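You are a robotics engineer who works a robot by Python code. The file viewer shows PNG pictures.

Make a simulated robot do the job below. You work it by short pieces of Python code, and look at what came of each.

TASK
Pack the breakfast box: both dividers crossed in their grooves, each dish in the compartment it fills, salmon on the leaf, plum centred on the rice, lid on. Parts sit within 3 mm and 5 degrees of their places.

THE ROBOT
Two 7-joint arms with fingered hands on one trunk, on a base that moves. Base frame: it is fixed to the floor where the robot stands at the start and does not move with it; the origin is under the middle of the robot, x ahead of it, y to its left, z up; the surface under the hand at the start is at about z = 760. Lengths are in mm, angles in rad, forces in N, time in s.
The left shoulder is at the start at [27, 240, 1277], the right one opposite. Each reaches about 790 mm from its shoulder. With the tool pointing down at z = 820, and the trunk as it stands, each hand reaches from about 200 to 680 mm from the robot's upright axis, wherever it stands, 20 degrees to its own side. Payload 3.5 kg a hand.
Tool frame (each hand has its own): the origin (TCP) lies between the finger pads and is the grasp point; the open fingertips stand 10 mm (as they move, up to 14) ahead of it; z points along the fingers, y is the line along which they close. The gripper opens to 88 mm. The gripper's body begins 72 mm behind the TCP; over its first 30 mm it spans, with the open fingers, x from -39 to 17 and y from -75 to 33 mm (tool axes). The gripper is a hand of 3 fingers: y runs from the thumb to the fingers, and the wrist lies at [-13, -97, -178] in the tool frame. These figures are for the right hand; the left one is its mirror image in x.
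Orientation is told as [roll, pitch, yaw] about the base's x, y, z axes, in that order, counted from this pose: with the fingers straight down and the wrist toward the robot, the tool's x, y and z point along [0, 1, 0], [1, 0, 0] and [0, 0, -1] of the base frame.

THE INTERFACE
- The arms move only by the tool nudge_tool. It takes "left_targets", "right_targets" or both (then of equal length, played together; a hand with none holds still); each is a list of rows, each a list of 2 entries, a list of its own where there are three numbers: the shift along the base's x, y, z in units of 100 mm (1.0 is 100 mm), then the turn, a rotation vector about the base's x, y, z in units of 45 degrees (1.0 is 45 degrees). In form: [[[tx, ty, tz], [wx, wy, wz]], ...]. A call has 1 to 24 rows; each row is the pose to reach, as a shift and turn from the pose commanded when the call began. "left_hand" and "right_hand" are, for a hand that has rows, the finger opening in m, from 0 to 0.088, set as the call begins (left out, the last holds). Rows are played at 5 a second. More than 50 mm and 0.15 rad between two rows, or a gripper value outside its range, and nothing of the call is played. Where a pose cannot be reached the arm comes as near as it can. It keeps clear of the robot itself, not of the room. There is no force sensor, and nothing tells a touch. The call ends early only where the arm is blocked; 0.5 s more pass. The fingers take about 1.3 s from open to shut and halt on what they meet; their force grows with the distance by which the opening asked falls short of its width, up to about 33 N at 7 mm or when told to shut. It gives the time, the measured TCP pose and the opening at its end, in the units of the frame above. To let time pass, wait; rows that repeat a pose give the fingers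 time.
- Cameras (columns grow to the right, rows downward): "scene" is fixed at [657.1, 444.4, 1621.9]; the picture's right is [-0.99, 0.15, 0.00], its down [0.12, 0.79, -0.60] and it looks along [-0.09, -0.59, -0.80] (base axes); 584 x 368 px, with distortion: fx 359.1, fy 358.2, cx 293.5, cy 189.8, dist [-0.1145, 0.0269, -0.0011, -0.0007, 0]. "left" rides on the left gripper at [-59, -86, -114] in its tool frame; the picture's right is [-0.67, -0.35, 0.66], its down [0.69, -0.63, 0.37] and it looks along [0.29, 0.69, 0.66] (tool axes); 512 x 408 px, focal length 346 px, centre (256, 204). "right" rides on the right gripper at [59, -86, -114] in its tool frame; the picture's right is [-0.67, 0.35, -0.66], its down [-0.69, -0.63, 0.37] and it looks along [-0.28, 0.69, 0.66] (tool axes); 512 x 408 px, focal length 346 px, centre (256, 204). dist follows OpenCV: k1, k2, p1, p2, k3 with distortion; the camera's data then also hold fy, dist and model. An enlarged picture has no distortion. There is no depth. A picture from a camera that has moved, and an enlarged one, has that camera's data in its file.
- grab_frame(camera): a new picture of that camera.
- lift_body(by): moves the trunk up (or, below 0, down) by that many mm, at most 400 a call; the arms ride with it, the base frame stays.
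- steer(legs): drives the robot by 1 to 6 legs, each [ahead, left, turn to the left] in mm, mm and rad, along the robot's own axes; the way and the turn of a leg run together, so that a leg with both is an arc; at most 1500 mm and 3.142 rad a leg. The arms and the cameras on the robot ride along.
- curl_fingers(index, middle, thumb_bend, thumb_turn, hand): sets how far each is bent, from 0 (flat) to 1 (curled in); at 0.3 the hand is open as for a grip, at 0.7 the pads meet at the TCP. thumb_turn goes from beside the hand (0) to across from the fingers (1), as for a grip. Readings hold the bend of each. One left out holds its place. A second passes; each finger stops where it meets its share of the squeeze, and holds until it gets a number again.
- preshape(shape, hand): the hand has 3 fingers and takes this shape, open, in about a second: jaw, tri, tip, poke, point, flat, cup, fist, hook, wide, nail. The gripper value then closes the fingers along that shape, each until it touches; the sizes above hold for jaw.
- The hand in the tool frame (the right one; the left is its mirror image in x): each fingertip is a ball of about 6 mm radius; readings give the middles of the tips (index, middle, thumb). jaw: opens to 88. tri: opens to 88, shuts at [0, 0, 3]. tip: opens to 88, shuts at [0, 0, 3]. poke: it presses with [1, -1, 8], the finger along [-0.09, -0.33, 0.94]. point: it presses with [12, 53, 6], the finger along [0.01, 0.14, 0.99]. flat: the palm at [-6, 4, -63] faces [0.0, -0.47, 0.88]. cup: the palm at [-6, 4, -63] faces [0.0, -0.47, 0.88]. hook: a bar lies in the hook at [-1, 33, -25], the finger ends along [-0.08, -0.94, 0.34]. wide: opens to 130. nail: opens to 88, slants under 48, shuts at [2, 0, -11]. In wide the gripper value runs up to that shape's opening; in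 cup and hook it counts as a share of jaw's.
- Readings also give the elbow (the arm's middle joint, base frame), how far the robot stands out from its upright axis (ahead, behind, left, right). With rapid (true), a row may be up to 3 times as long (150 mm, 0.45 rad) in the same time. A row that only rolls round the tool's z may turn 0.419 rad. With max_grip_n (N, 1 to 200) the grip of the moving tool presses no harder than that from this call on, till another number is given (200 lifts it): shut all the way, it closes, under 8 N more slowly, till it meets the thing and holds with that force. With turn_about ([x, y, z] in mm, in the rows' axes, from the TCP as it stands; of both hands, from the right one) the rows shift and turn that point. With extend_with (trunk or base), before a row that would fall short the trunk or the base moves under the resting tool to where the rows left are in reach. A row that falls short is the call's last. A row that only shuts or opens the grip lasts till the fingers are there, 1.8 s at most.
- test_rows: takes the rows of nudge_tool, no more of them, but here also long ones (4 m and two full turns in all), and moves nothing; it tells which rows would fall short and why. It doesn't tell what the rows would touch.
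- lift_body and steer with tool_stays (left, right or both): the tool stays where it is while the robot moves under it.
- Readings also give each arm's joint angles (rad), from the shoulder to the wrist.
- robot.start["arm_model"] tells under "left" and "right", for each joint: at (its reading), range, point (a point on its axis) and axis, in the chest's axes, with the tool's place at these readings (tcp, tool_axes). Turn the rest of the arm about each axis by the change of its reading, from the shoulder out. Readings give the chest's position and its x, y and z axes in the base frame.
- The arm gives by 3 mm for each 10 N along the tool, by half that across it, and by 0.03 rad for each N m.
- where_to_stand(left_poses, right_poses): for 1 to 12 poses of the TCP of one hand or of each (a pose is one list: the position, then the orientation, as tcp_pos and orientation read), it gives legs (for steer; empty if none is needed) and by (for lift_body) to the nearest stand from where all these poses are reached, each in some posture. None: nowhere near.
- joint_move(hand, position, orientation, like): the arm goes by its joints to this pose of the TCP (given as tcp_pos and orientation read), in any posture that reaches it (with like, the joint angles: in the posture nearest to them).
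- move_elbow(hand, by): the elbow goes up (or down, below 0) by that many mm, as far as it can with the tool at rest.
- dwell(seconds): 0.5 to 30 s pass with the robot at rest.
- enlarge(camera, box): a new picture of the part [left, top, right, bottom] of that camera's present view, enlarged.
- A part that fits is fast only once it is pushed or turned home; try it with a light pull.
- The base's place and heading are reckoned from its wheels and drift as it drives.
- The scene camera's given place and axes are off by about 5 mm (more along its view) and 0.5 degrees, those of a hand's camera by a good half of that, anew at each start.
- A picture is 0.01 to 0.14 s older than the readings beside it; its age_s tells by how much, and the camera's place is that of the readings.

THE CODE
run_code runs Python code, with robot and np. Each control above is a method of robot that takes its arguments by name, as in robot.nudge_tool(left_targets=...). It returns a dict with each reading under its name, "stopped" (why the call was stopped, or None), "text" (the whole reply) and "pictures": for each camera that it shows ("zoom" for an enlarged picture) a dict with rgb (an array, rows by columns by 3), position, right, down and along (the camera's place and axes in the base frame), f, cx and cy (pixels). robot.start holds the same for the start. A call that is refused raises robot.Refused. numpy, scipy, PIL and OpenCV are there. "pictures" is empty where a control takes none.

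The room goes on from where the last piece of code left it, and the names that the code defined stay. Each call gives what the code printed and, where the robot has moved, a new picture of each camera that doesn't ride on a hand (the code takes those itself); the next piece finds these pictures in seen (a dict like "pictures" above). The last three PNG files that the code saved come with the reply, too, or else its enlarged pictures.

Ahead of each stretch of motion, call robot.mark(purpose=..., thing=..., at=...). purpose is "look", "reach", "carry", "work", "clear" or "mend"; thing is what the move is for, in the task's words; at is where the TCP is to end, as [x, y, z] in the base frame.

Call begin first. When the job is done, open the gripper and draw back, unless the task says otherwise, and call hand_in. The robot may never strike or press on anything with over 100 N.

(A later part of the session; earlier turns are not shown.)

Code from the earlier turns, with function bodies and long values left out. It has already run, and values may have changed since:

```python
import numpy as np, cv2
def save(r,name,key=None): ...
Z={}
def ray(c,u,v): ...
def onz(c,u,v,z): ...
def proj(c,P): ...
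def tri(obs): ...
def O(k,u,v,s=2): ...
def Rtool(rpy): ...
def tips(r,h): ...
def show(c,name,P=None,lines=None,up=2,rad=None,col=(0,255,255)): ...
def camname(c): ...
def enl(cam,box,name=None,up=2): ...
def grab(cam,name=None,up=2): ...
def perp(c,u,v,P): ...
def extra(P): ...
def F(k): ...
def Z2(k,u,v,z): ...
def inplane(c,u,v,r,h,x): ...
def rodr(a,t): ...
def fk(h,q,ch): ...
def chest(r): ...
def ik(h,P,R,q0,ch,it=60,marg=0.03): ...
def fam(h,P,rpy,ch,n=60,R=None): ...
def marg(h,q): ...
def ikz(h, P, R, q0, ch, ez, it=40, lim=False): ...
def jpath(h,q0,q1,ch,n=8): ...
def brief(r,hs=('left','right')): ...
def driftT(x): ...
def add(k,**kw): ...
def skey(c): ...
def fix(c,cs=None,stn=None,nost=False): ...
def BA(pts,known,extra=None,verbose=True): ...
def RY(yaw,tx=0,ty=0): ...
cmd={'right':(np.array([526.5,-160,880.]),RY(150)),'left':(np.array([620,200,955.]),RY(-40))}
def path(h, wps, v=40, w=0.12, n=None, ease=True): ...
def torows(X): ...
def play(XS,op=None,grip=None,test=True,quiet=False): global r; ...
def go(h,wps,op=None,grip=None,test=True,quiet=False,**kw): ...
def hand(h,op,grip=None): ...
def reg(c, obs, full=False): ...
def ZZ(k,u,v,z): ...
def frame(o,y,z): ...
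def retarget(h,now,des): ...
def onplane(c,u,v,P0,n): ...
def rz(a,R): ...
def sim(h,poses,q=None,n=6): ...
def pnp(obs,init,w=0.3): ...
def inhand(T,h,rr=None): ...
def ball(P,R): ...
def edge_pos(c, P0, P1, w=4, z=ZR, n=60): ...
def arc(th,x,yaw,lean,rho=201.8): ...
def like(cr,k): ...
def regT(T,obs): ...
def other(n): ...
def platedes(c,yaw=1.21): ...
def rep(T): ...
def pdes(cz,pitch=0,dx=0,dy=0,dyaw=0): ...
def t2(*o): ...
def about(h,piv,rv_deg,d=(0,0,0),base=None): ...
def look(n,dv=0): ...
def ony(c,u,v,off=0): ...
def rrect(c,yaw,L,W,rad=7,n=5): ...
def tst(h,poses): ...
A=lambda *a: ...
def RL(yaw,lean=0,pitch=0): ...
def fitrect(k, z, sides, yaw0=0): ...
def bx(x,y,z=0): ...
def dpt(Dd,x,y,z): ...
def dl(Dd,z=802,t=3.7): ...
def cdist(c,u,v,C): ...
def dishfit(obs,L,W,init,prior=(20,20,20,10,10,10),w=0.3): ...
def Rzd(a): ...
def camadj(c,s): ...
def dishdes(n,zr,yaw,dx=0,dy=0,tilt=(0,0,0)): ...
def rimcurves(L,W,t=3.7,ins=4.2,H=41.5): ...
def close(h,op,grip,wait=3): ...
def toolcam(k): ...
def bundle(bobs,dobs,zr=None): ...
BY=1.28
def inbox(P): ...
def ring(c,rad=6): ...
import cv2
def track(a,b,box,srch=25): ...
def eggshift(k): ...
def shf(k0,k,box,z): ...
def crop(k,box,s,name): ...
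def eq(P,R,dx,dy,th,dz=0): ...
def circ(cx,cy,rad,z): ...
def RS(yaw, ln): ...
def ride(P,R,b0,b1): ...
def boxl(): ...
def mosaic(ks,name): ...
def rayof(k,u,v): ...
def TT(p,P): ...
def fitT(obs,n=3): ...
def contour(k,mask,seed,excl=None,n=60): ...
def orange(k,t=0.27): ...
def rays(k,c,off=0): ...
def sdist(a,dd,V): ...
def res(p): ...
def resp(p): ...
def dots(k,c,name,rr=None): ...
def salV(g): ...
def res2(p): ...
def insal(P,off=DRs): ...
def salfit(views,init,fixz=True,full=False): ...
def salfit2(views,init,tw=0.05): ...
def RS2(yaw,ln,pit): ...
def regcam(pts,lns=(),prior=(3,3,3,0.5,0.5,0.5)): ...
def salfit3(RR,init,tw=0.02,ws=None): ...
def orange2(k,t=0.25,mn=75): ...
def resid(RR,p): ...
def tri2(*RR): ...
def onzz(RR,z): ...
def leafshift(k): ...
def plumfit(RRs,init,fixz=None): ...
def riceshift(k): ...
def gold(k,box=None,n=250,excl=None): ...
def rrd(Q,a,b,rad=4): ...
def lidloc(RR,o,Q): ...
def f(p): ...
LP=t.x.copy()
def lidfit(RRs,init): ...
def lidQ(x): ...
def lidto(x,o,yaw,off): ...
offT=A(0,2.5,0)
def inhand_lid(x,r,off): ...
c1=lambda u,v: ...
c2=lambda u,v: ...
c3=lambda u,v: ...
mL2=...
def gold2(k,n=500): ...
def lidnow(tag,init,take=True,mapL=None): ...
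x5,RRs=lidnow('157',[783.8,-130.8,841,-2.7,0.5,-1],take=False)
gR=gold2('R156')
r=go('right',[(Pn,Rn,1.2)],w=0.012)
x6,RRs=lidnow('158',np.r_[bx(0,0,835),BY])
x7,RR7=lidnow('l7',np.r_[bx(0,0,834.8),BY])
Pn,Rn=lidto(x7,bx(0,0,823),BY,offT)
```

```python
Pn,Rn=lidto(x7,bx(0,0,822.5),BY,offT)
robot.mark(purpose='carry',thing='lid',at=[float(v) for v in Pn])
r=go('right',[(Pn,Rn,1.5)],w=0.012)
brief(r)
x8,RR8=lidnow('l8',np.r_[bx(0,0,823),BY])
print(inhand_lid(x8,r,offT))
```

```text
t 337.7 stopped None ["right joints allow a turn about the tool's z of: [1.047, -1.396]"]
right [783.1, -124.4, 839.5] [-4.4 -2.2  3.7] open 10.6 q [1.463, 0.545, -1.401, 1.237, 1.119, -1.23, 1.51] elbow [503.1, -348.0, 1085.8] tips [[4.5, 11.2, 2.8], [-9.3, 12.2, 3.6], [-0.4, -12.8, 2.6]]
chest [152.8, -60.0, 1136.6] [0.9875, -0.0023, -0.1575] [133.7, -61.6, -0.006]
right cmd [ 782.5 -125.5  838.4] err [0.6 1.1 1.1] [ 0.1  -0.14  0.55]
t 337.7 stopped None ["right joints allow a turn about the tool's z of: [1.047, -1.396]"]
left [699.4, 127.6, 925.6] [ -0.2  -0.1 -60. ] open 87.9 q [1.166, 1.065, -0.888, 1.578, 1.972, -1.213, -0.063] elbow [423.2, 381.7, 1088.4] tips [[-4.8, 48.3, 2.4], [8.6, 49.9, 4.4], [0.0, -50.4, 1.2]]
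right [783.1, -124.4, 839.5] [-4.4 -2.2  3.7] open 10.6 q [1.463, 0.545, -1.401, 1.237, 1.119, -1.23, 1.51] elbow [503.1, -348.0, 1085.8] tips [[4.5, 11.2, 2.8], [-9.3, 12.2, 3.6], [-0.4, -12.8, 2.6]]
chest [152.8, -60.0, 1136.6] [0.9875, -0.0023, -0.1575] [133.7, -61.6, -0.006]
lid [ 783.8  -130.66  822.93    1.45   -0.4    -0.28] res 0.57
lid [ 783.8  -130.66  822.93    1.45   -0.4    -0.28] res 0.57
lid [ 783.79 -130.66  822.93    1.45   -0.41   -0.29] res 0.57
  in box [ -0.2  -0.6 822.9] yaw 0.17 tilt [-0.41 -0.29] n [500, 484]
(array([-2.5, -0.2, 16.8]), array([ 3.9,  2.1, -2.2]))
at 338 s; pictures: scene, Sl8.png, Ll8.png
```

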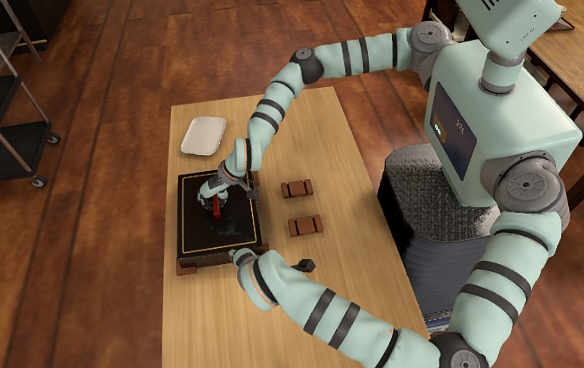

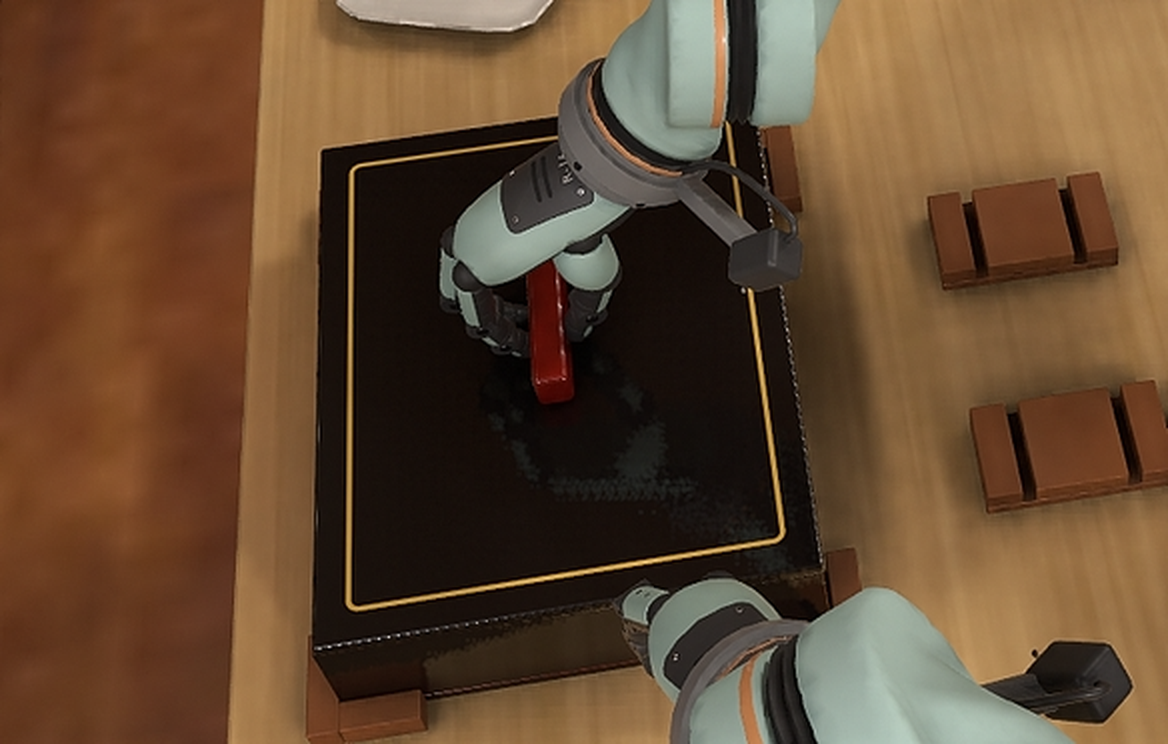

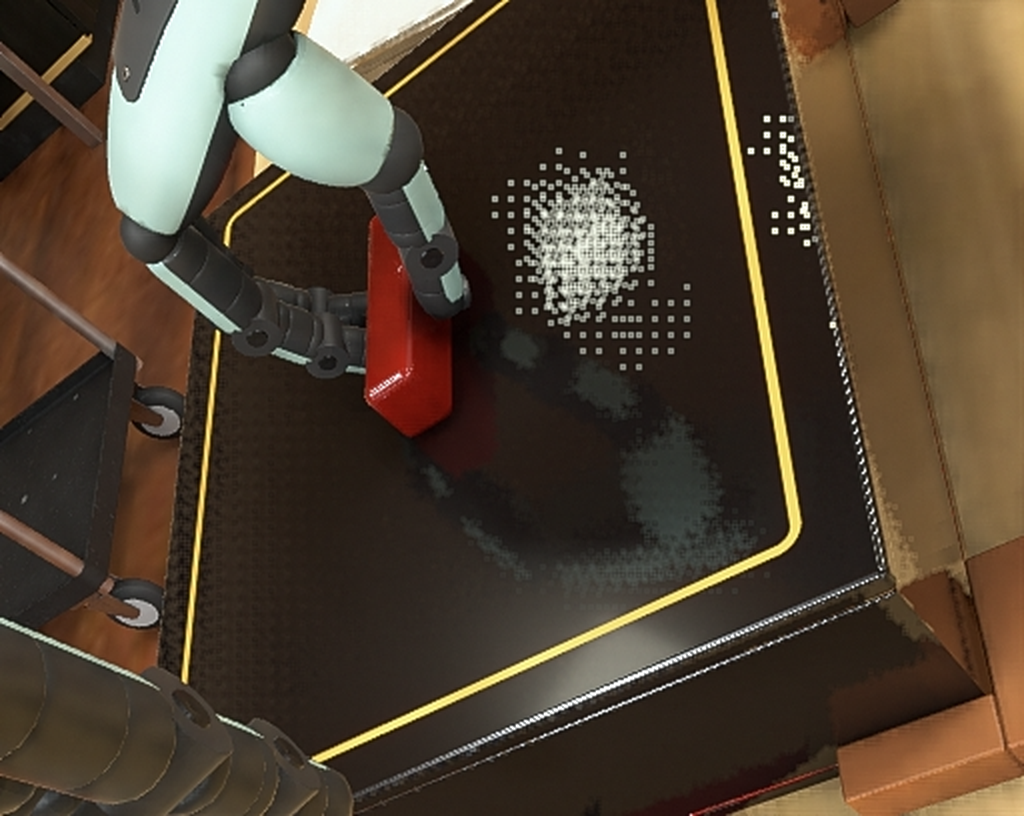

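```python
P,R=cmd['right']
Pp=P+np.array([0,0,-5.5])
robot.mark(purpose='work',thing='lid',at=[float(v) for v in Pp])
r=go('right',[(Pp,R,1.5)],w=0.012,quiet=True)
brief(r)
x9,RR9=lidnow('l9',np.r_[bx(0,0,822.5),BY])
print(inhand_lid(x9,r,offT))
```

```text
t 338.6 stopped None ["right joints allow a turn about the tool's z of: [1.047, -1.396]"]
left [699.9, 127.6, 925.5] [ -0.2  -0.1 -60. ] open 87.9 q [1.166, 1.063, -0.89, 1.573, 1.972, -1.215, -0.066] elbow [425.7, 379.8, 1091.1] tips [[-4.8, 48.3, 2.4], [8.6, 49.9, 4.4], [0.0, -50.4, 1.2]]
right [783.4, -124.9, 838.6] [-4.4 -2.3  3.7] open 10.1 q [1.459, 0.539, -1.401, 1.23, 1.114, -1.225, 1.51] elbow [499.8, -345.3, 1085.9] tips [[5.0, 10.5, 4.0], [-9.8, 11.1, 2.7], [-0.9, -12.3, 2.3]]
chest [151.0, -59.6, 1136.5] [0.9877, -0.0023, -0.1561] [133.7, -61.6, -0.006]
lid [ 783.68 -131.01  822.54    1.4    -0.47   -0.35] res 0.56
lid [ 783.68 -131.01  822.54    1.4    -0.47   -0.35] res 0.56
lid [ 783.68 -131.01  822.54    1.4    -0.47   -0.35] res 0.56
  in box [ -0.3  -0.9 822.5] yaw 0.12 tilt [-0.47 -0.35] n [499, 475]
(array([-2.4, -0.6, 16.3]), array([ 3.9,  2.1, -2.2]))
at 339 s; pictures: scene, Sl9.png, Ll9.png
```

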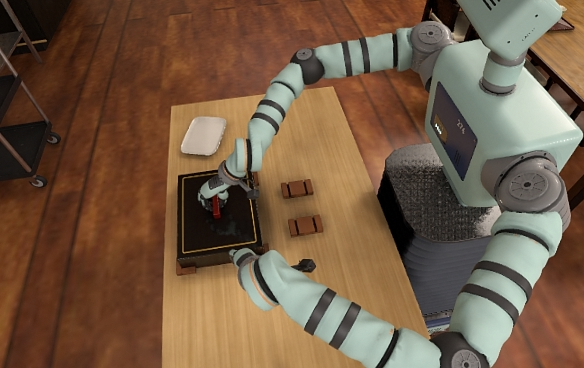

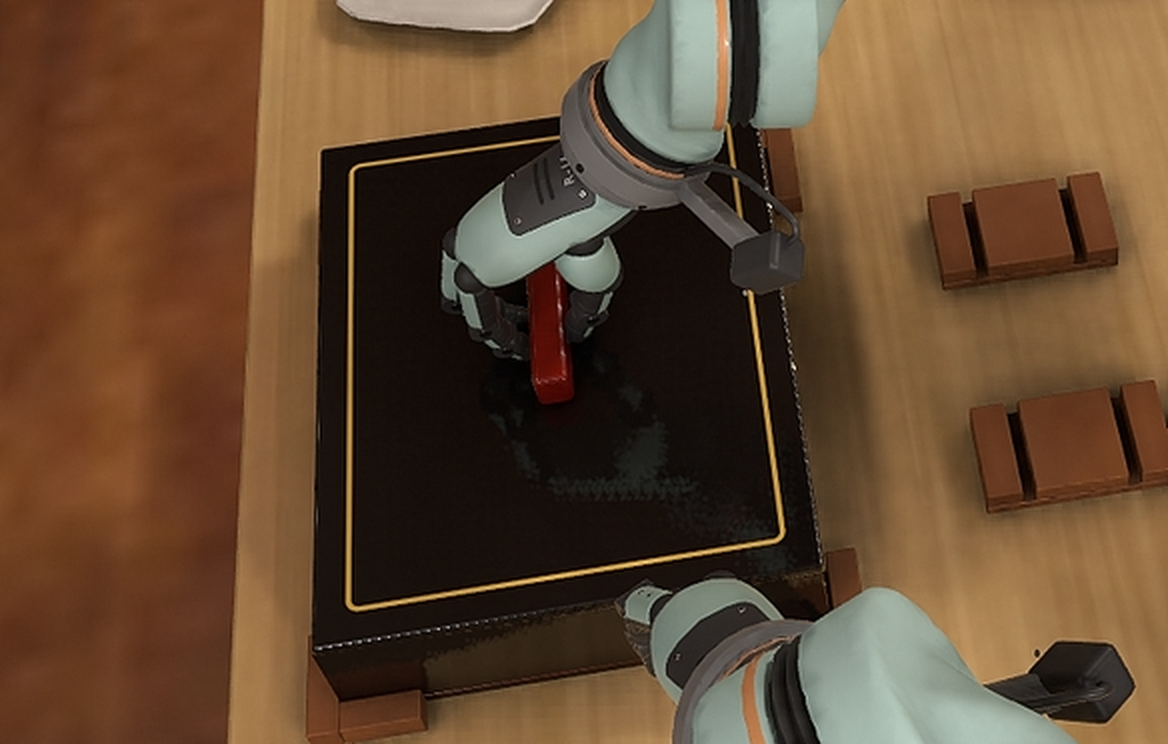

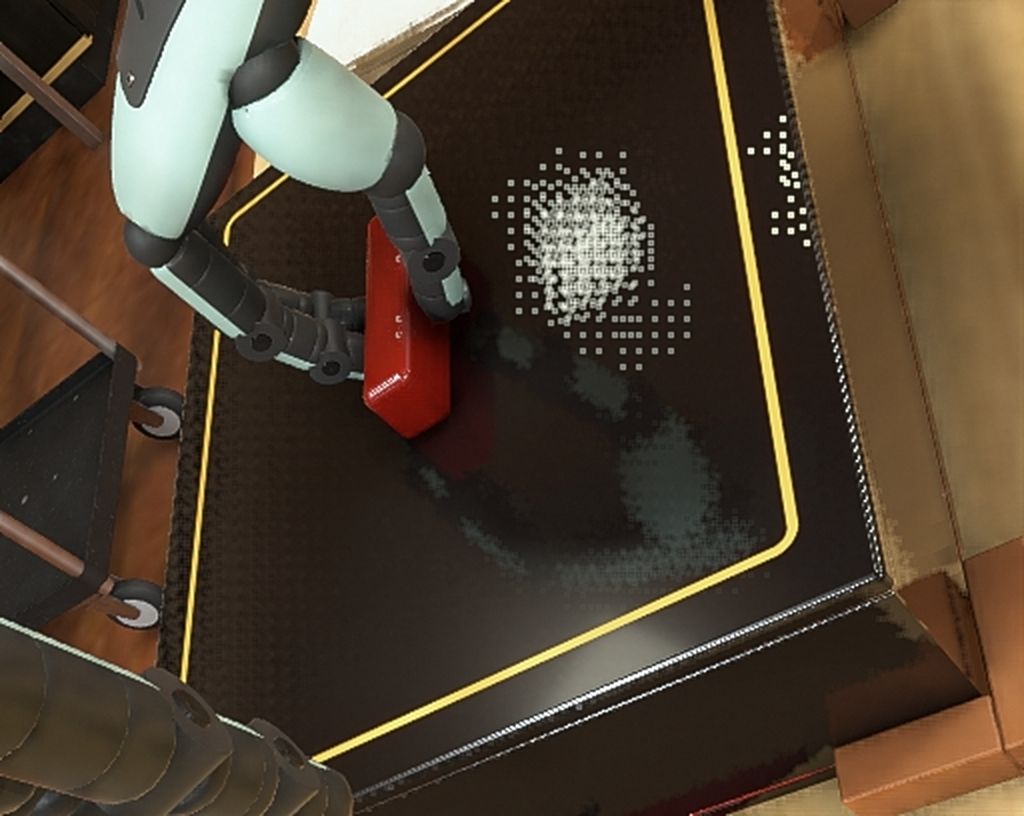

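```python
Z['a1']=enl('scene',[170,235,275,285],'a1.png')
Z['a2']=enl('left',[240,110,400,220],'a2.png')
Z['a3']=grab('right','a3.png')
```

```text
at 339 s; pictures: a1.png, a2.png, a3.png
```

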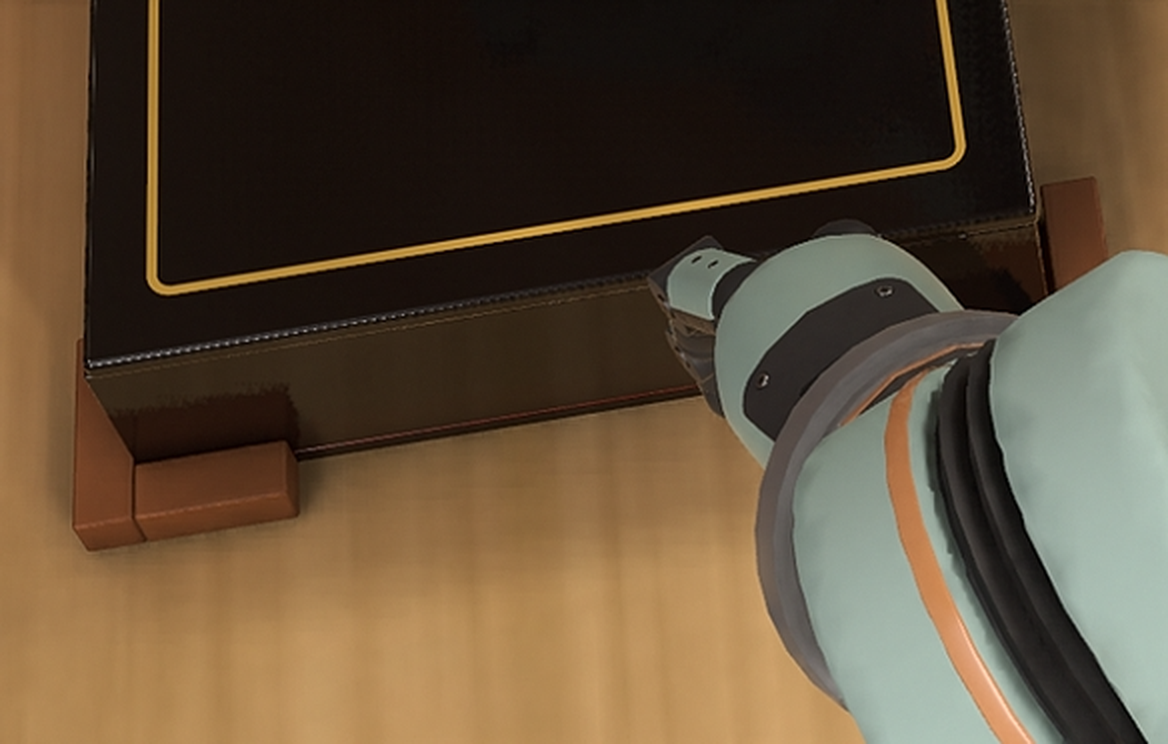

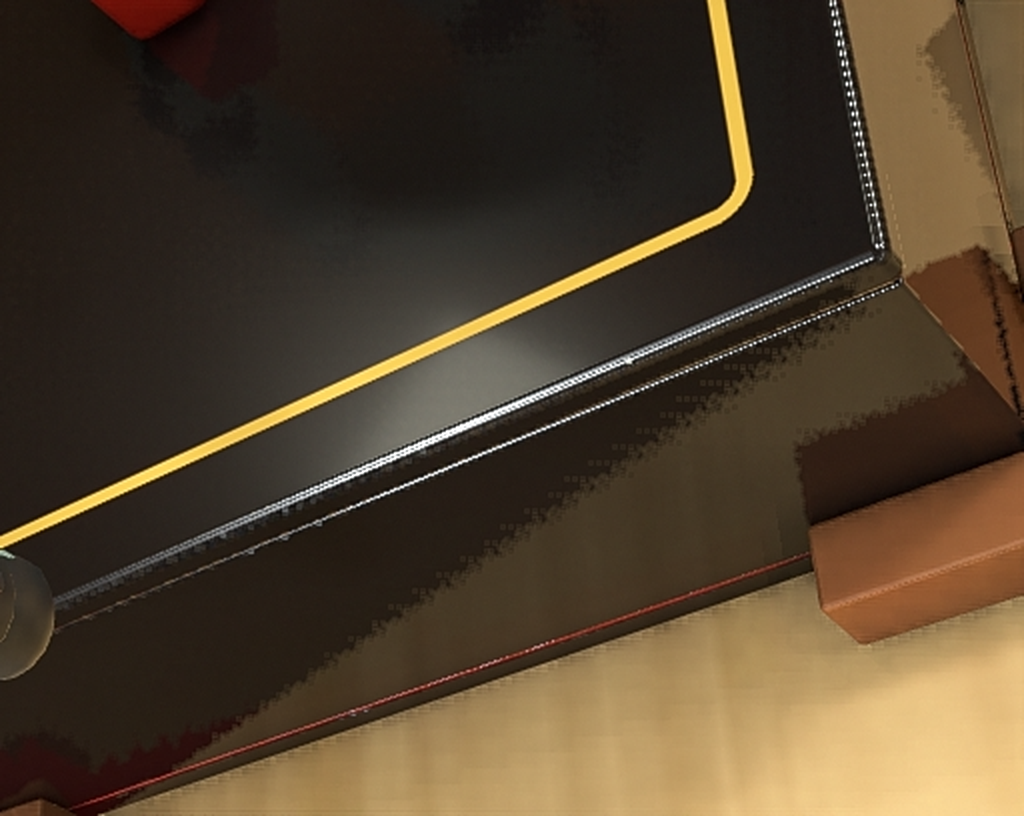

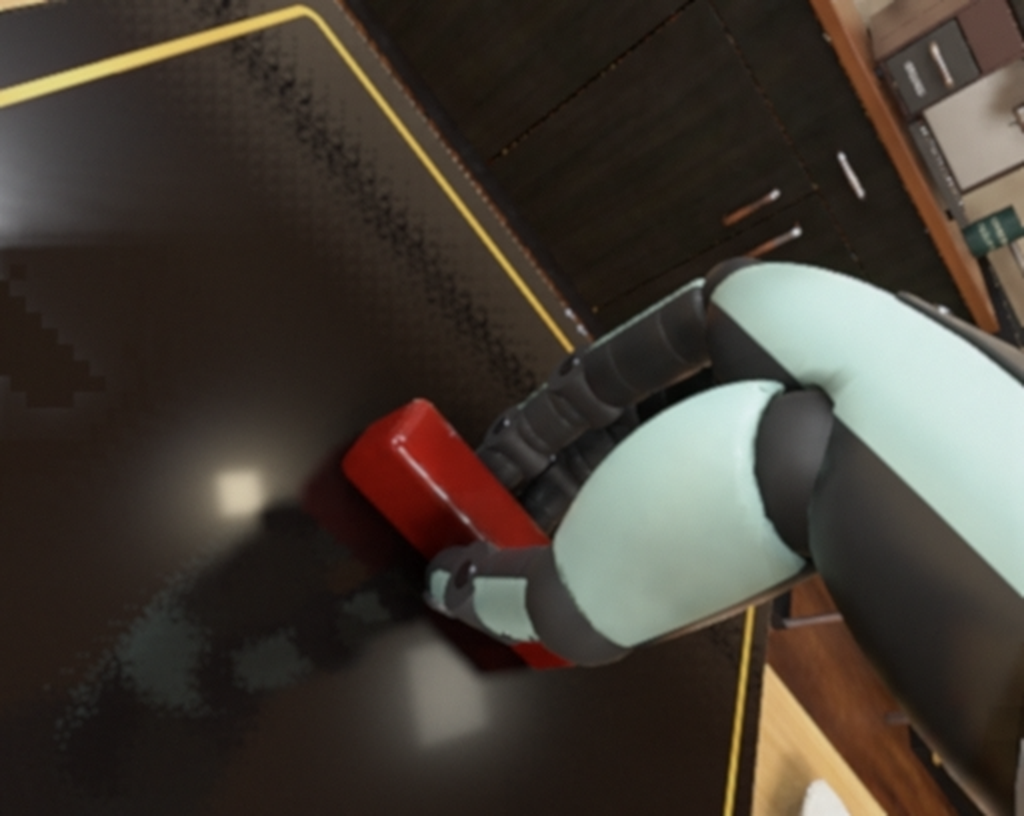

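```python
Z['b0']=grab('left','b0.png')
Z['b1']=enl('left',[310,0,410,80],'b1.png')
Z['b2']=enl('scene',[225,160,285,210],'b2.png')
print(LP)
```

```text
[ 548.8408433  -454.2986761   770.89129555    2.1869932    91.68115137
  121.01334007    0.04735822    4.6454876 ]
at 339 s; pictures: b0.png, b1.png, b2.png
```

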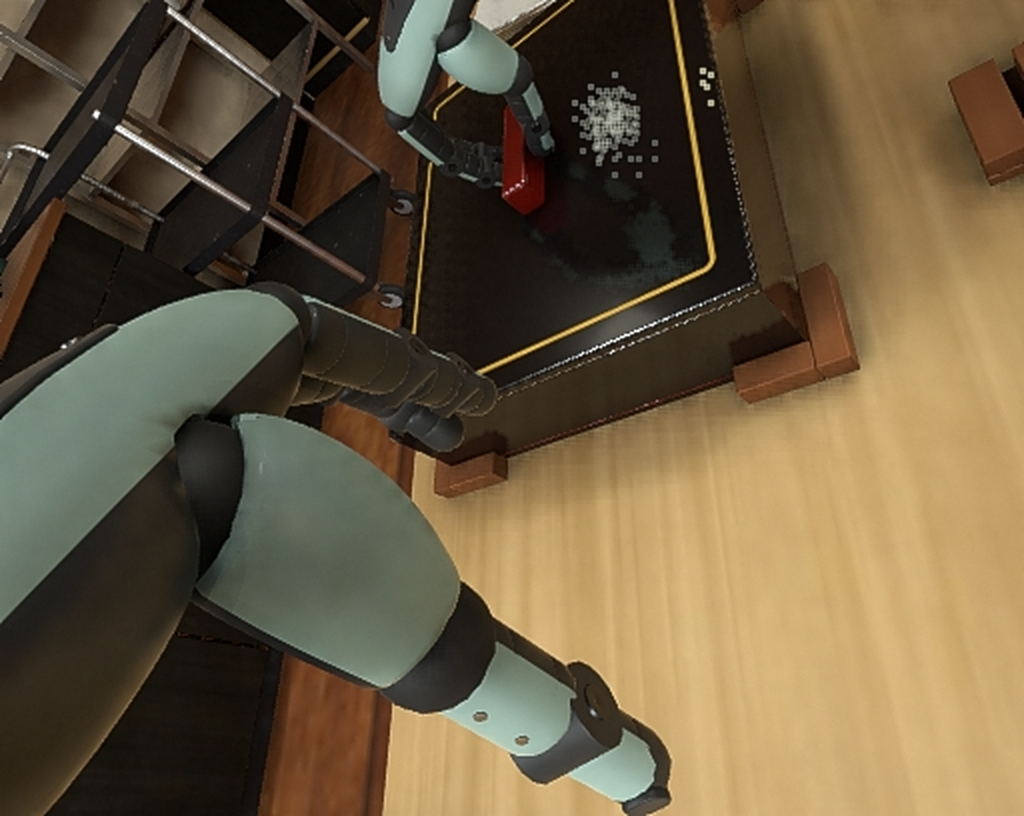

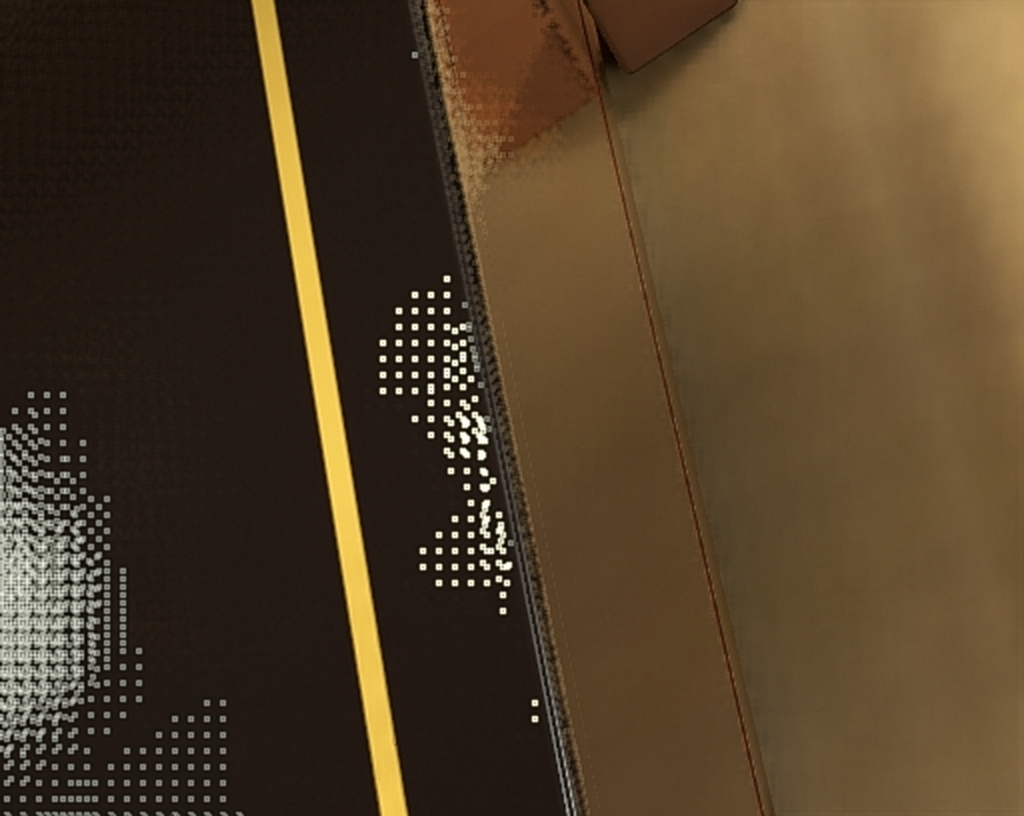

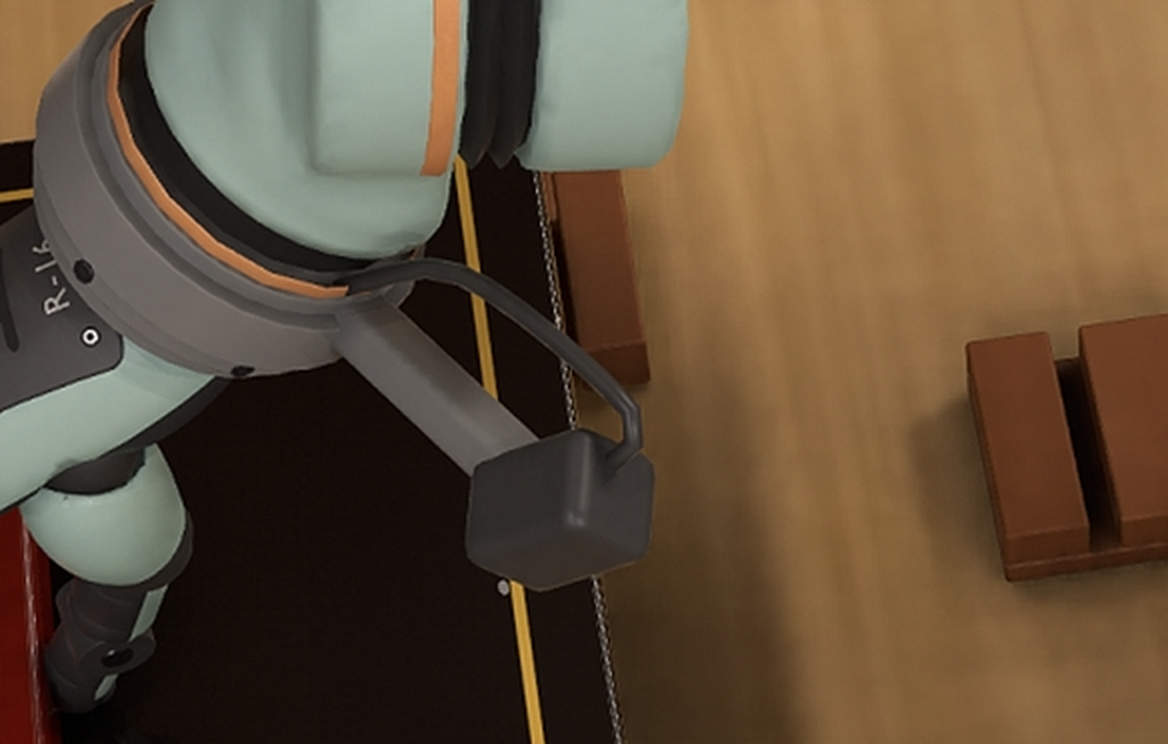

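```python
P,R=cmd['right']
Pend=np.array([650.,-240.,950.])
robot.mark(purpose='clear',thing='lid',at=[float(v) for v in Pend])
wps=[(P+np.array([0,0,4.5]),R,4.5),(P+np.array([0,0,5.5]),R,0.5),(P+np.array([0,0,9]),R,3.5),(P+np.array([0,0,50]),R,14),(P+np.array([-40,-35,95]),RY(8),25),(Pend,RY(15),30)]
rows=path('right',wps)
print(len(rows))
r=go('right',wps,op=44)
brief(r)
x10,RR10=lidnow('l10',np.r_[bx(0,0,822.5),BY])
```

```text
14
t 342.0 stopped None ["right joints allow a turn about the tool's z of: [1.222, -2.094]"]
right [652.4, -239.3, 950.6] [ 0.2 -0.1 15.6] open 41.9 q [1.447, 1.26, -1.274, 2.072, 1.382, -1.23, 1.381] elbow [409.7, -518.8, 1166.4] tips [[5.5, 28.1, 3.9], [-9.2, 27.4, 4.3], [0.0, -28.6, 4.0]]
chest [152.8, -60.7, 1135.6] [0.9875, -0.0022, -0.1579] [133.7, -61.5, -0.006]
right cmd [ 650. -240.  950.] err [2.4 0.7 0.6] [ 0.25 -0.05  0.58]
t 342.0 stopped None ["right joints allow a turn about the tool's z of: [1.222, -2.094]"]
left [700.9, 126.4, 925.0] [ -0.3   0.1 -60. ] open 87.9 q [1.166, 1.063, -0.888, 1.573, 1.974, -1.215, -0.066] elbow [425.7, 379.8, 1091.1] tips [[-4.8, 48.3, 2.4], [8.6, 49.9, 4.4], [0.0, -50.4, 1.2]]
right [652.4, -239.3, 950.6] [ 0.2 -0.1 15.6] open 41.9 q [1.447, 1.26, -1.274, 2.072, 1.382, -1.23, 1.381] elbow [409.7, -518.8, 1166.4] tips [[5.5, 28.1, 3.9], [-9.2, 27.4, 4.3], [0.0, -28.6, 4.0]]
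chest [152.8, -60.7, 1135.6] [0.9875, -0.0022, -0.1579] [133.7, -61.5, -0.006]
lid [ 783.71 -130.49  823.35    1.38   -0.36   -0.07] res 0.61
lid [ 783.71 -130.49  823.35    1.38   -0.36   -0.07] res 0.61
lid [ 783.71 -130.49  823.35    1.38   -0.36   -0.07] res 0.61
  in box [ -0.3  -0.4 823.4] yaw 0.1 tilt [-0.36 -0.07] n [499, 472]
at 342 s; pictures: scene, Sl10.png, Ll10.png
```

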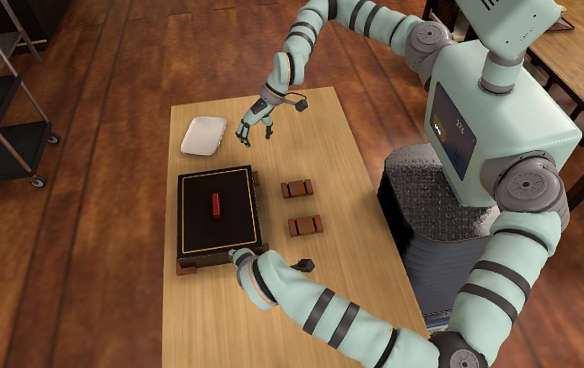

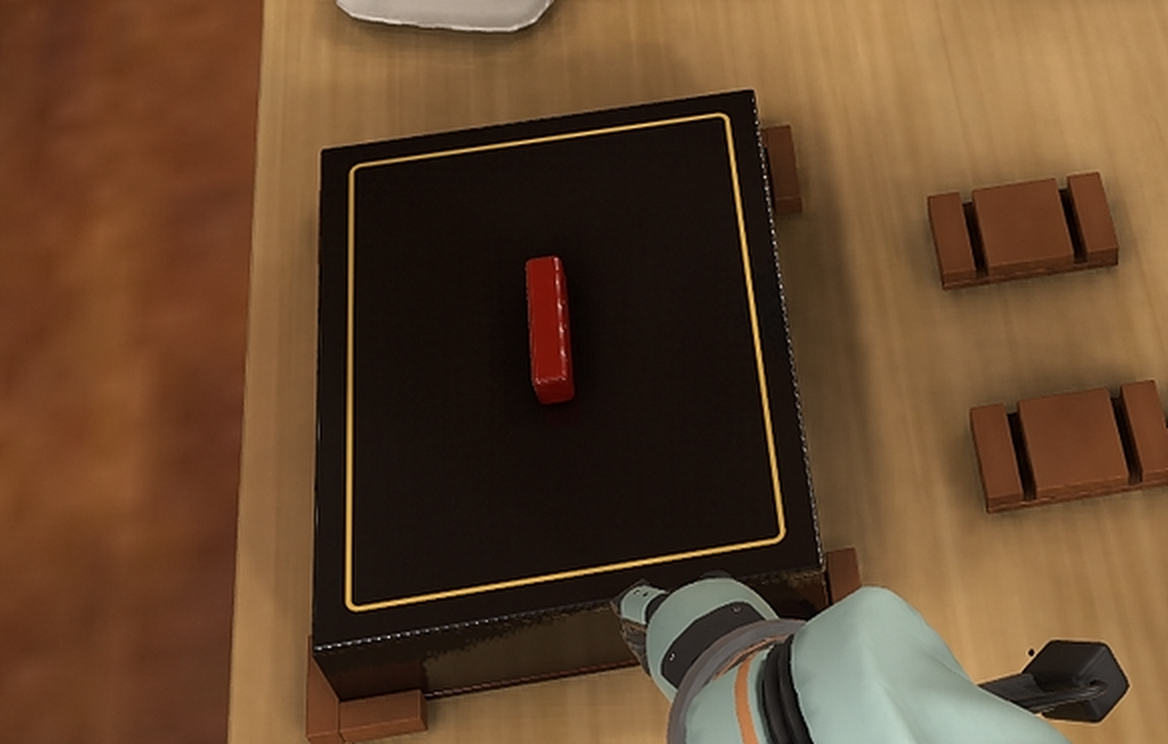

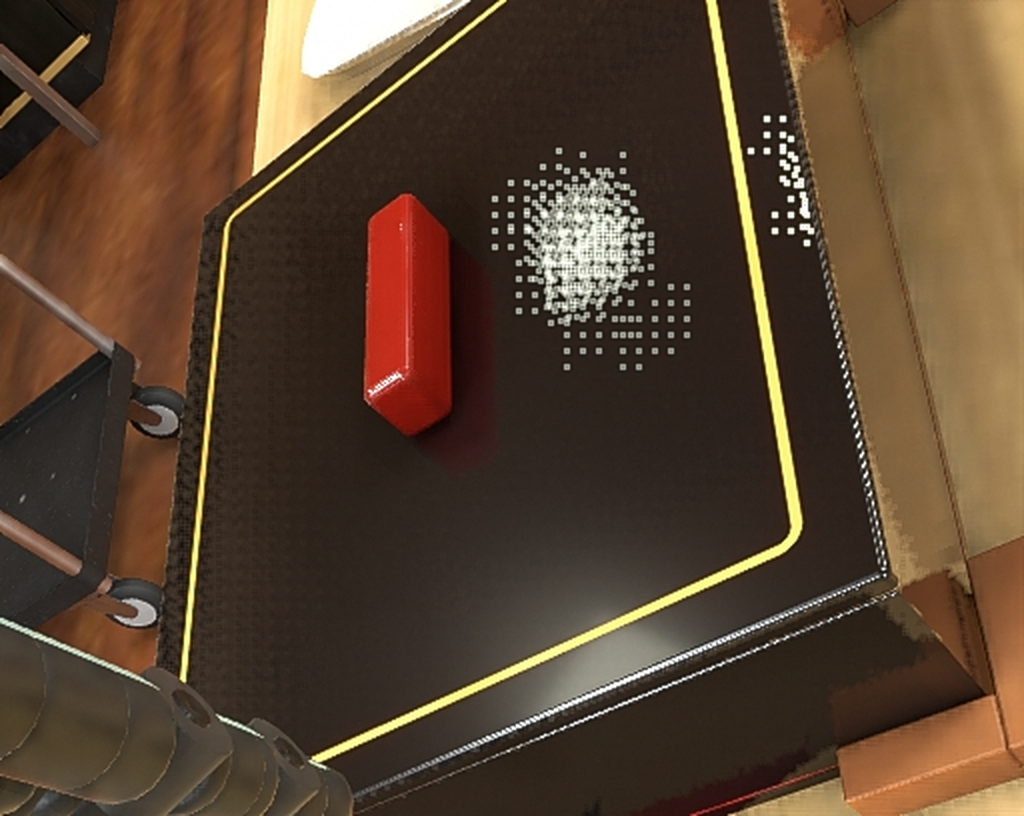

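```python
from PIL import Image
Z['c0']=grab('right','c0.png')
s0=robot.start['pictures']['scene']['rgb']; s1=seen['scene']['rgb']
im=np.concatenate([s0[70:368,140:440],s1[70:368,140:440]],1)
Image.fromarray(im.astype(np.uint8)).resize((im.shape[1]*2,im.shape[0]*2),Image.LANCZOS).save('cmp.png')
```

```text
at 342 s; pictures: c0.png, cmp.png
```

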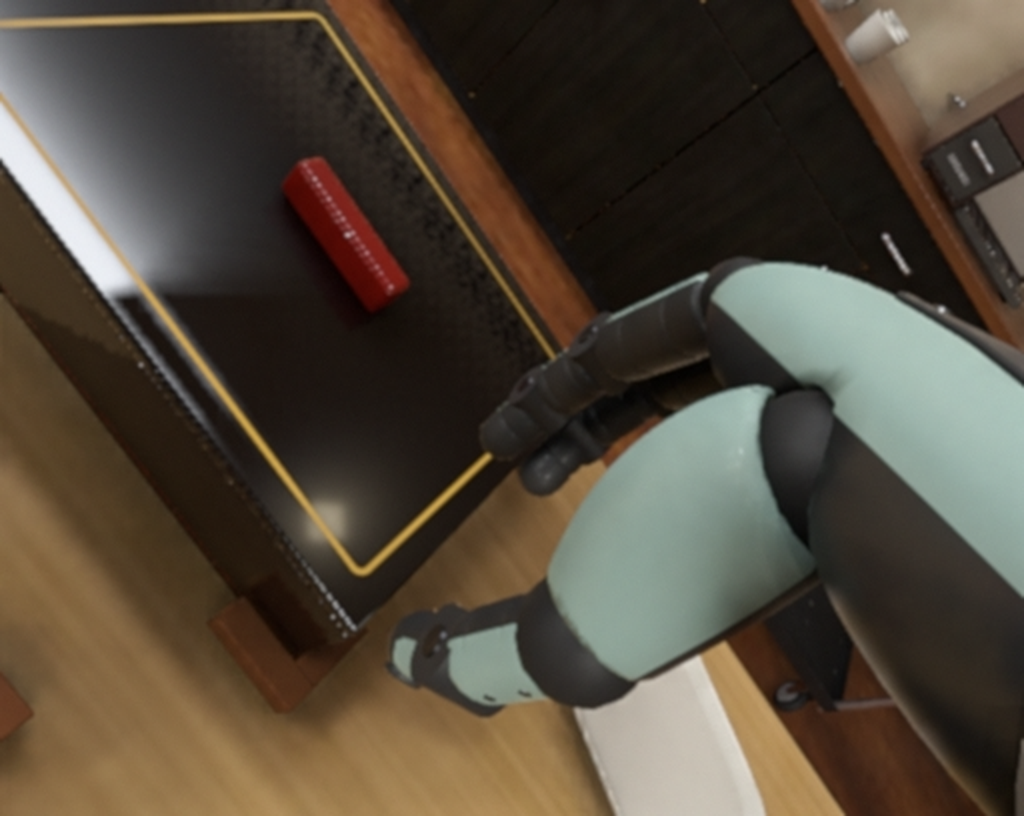

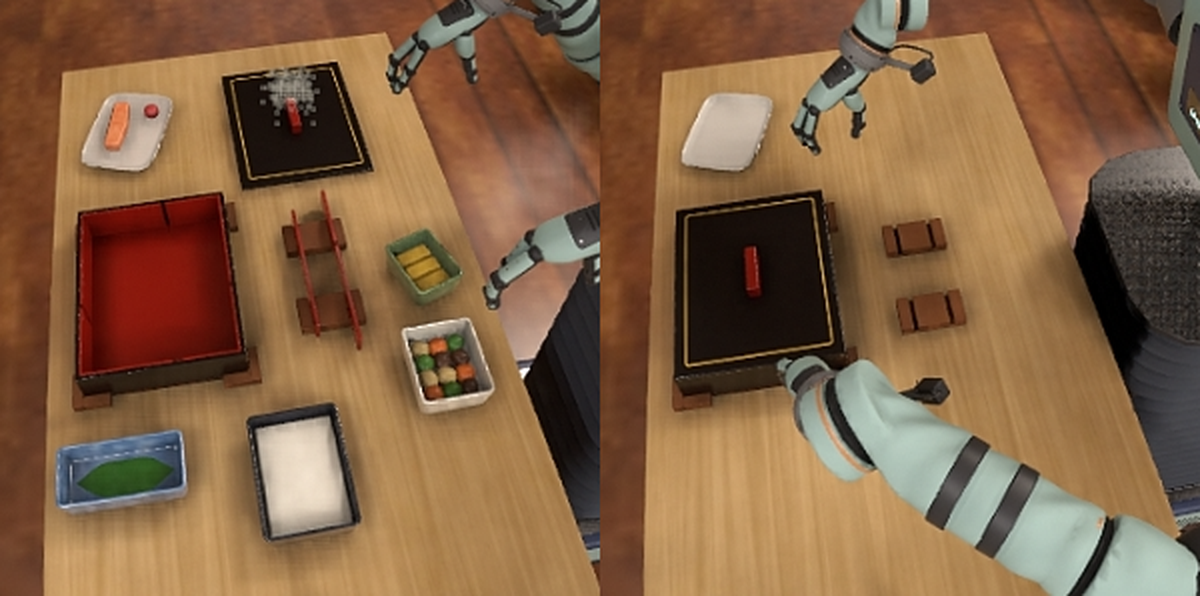

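Request:
hand_in()

```text
Handed in.
```

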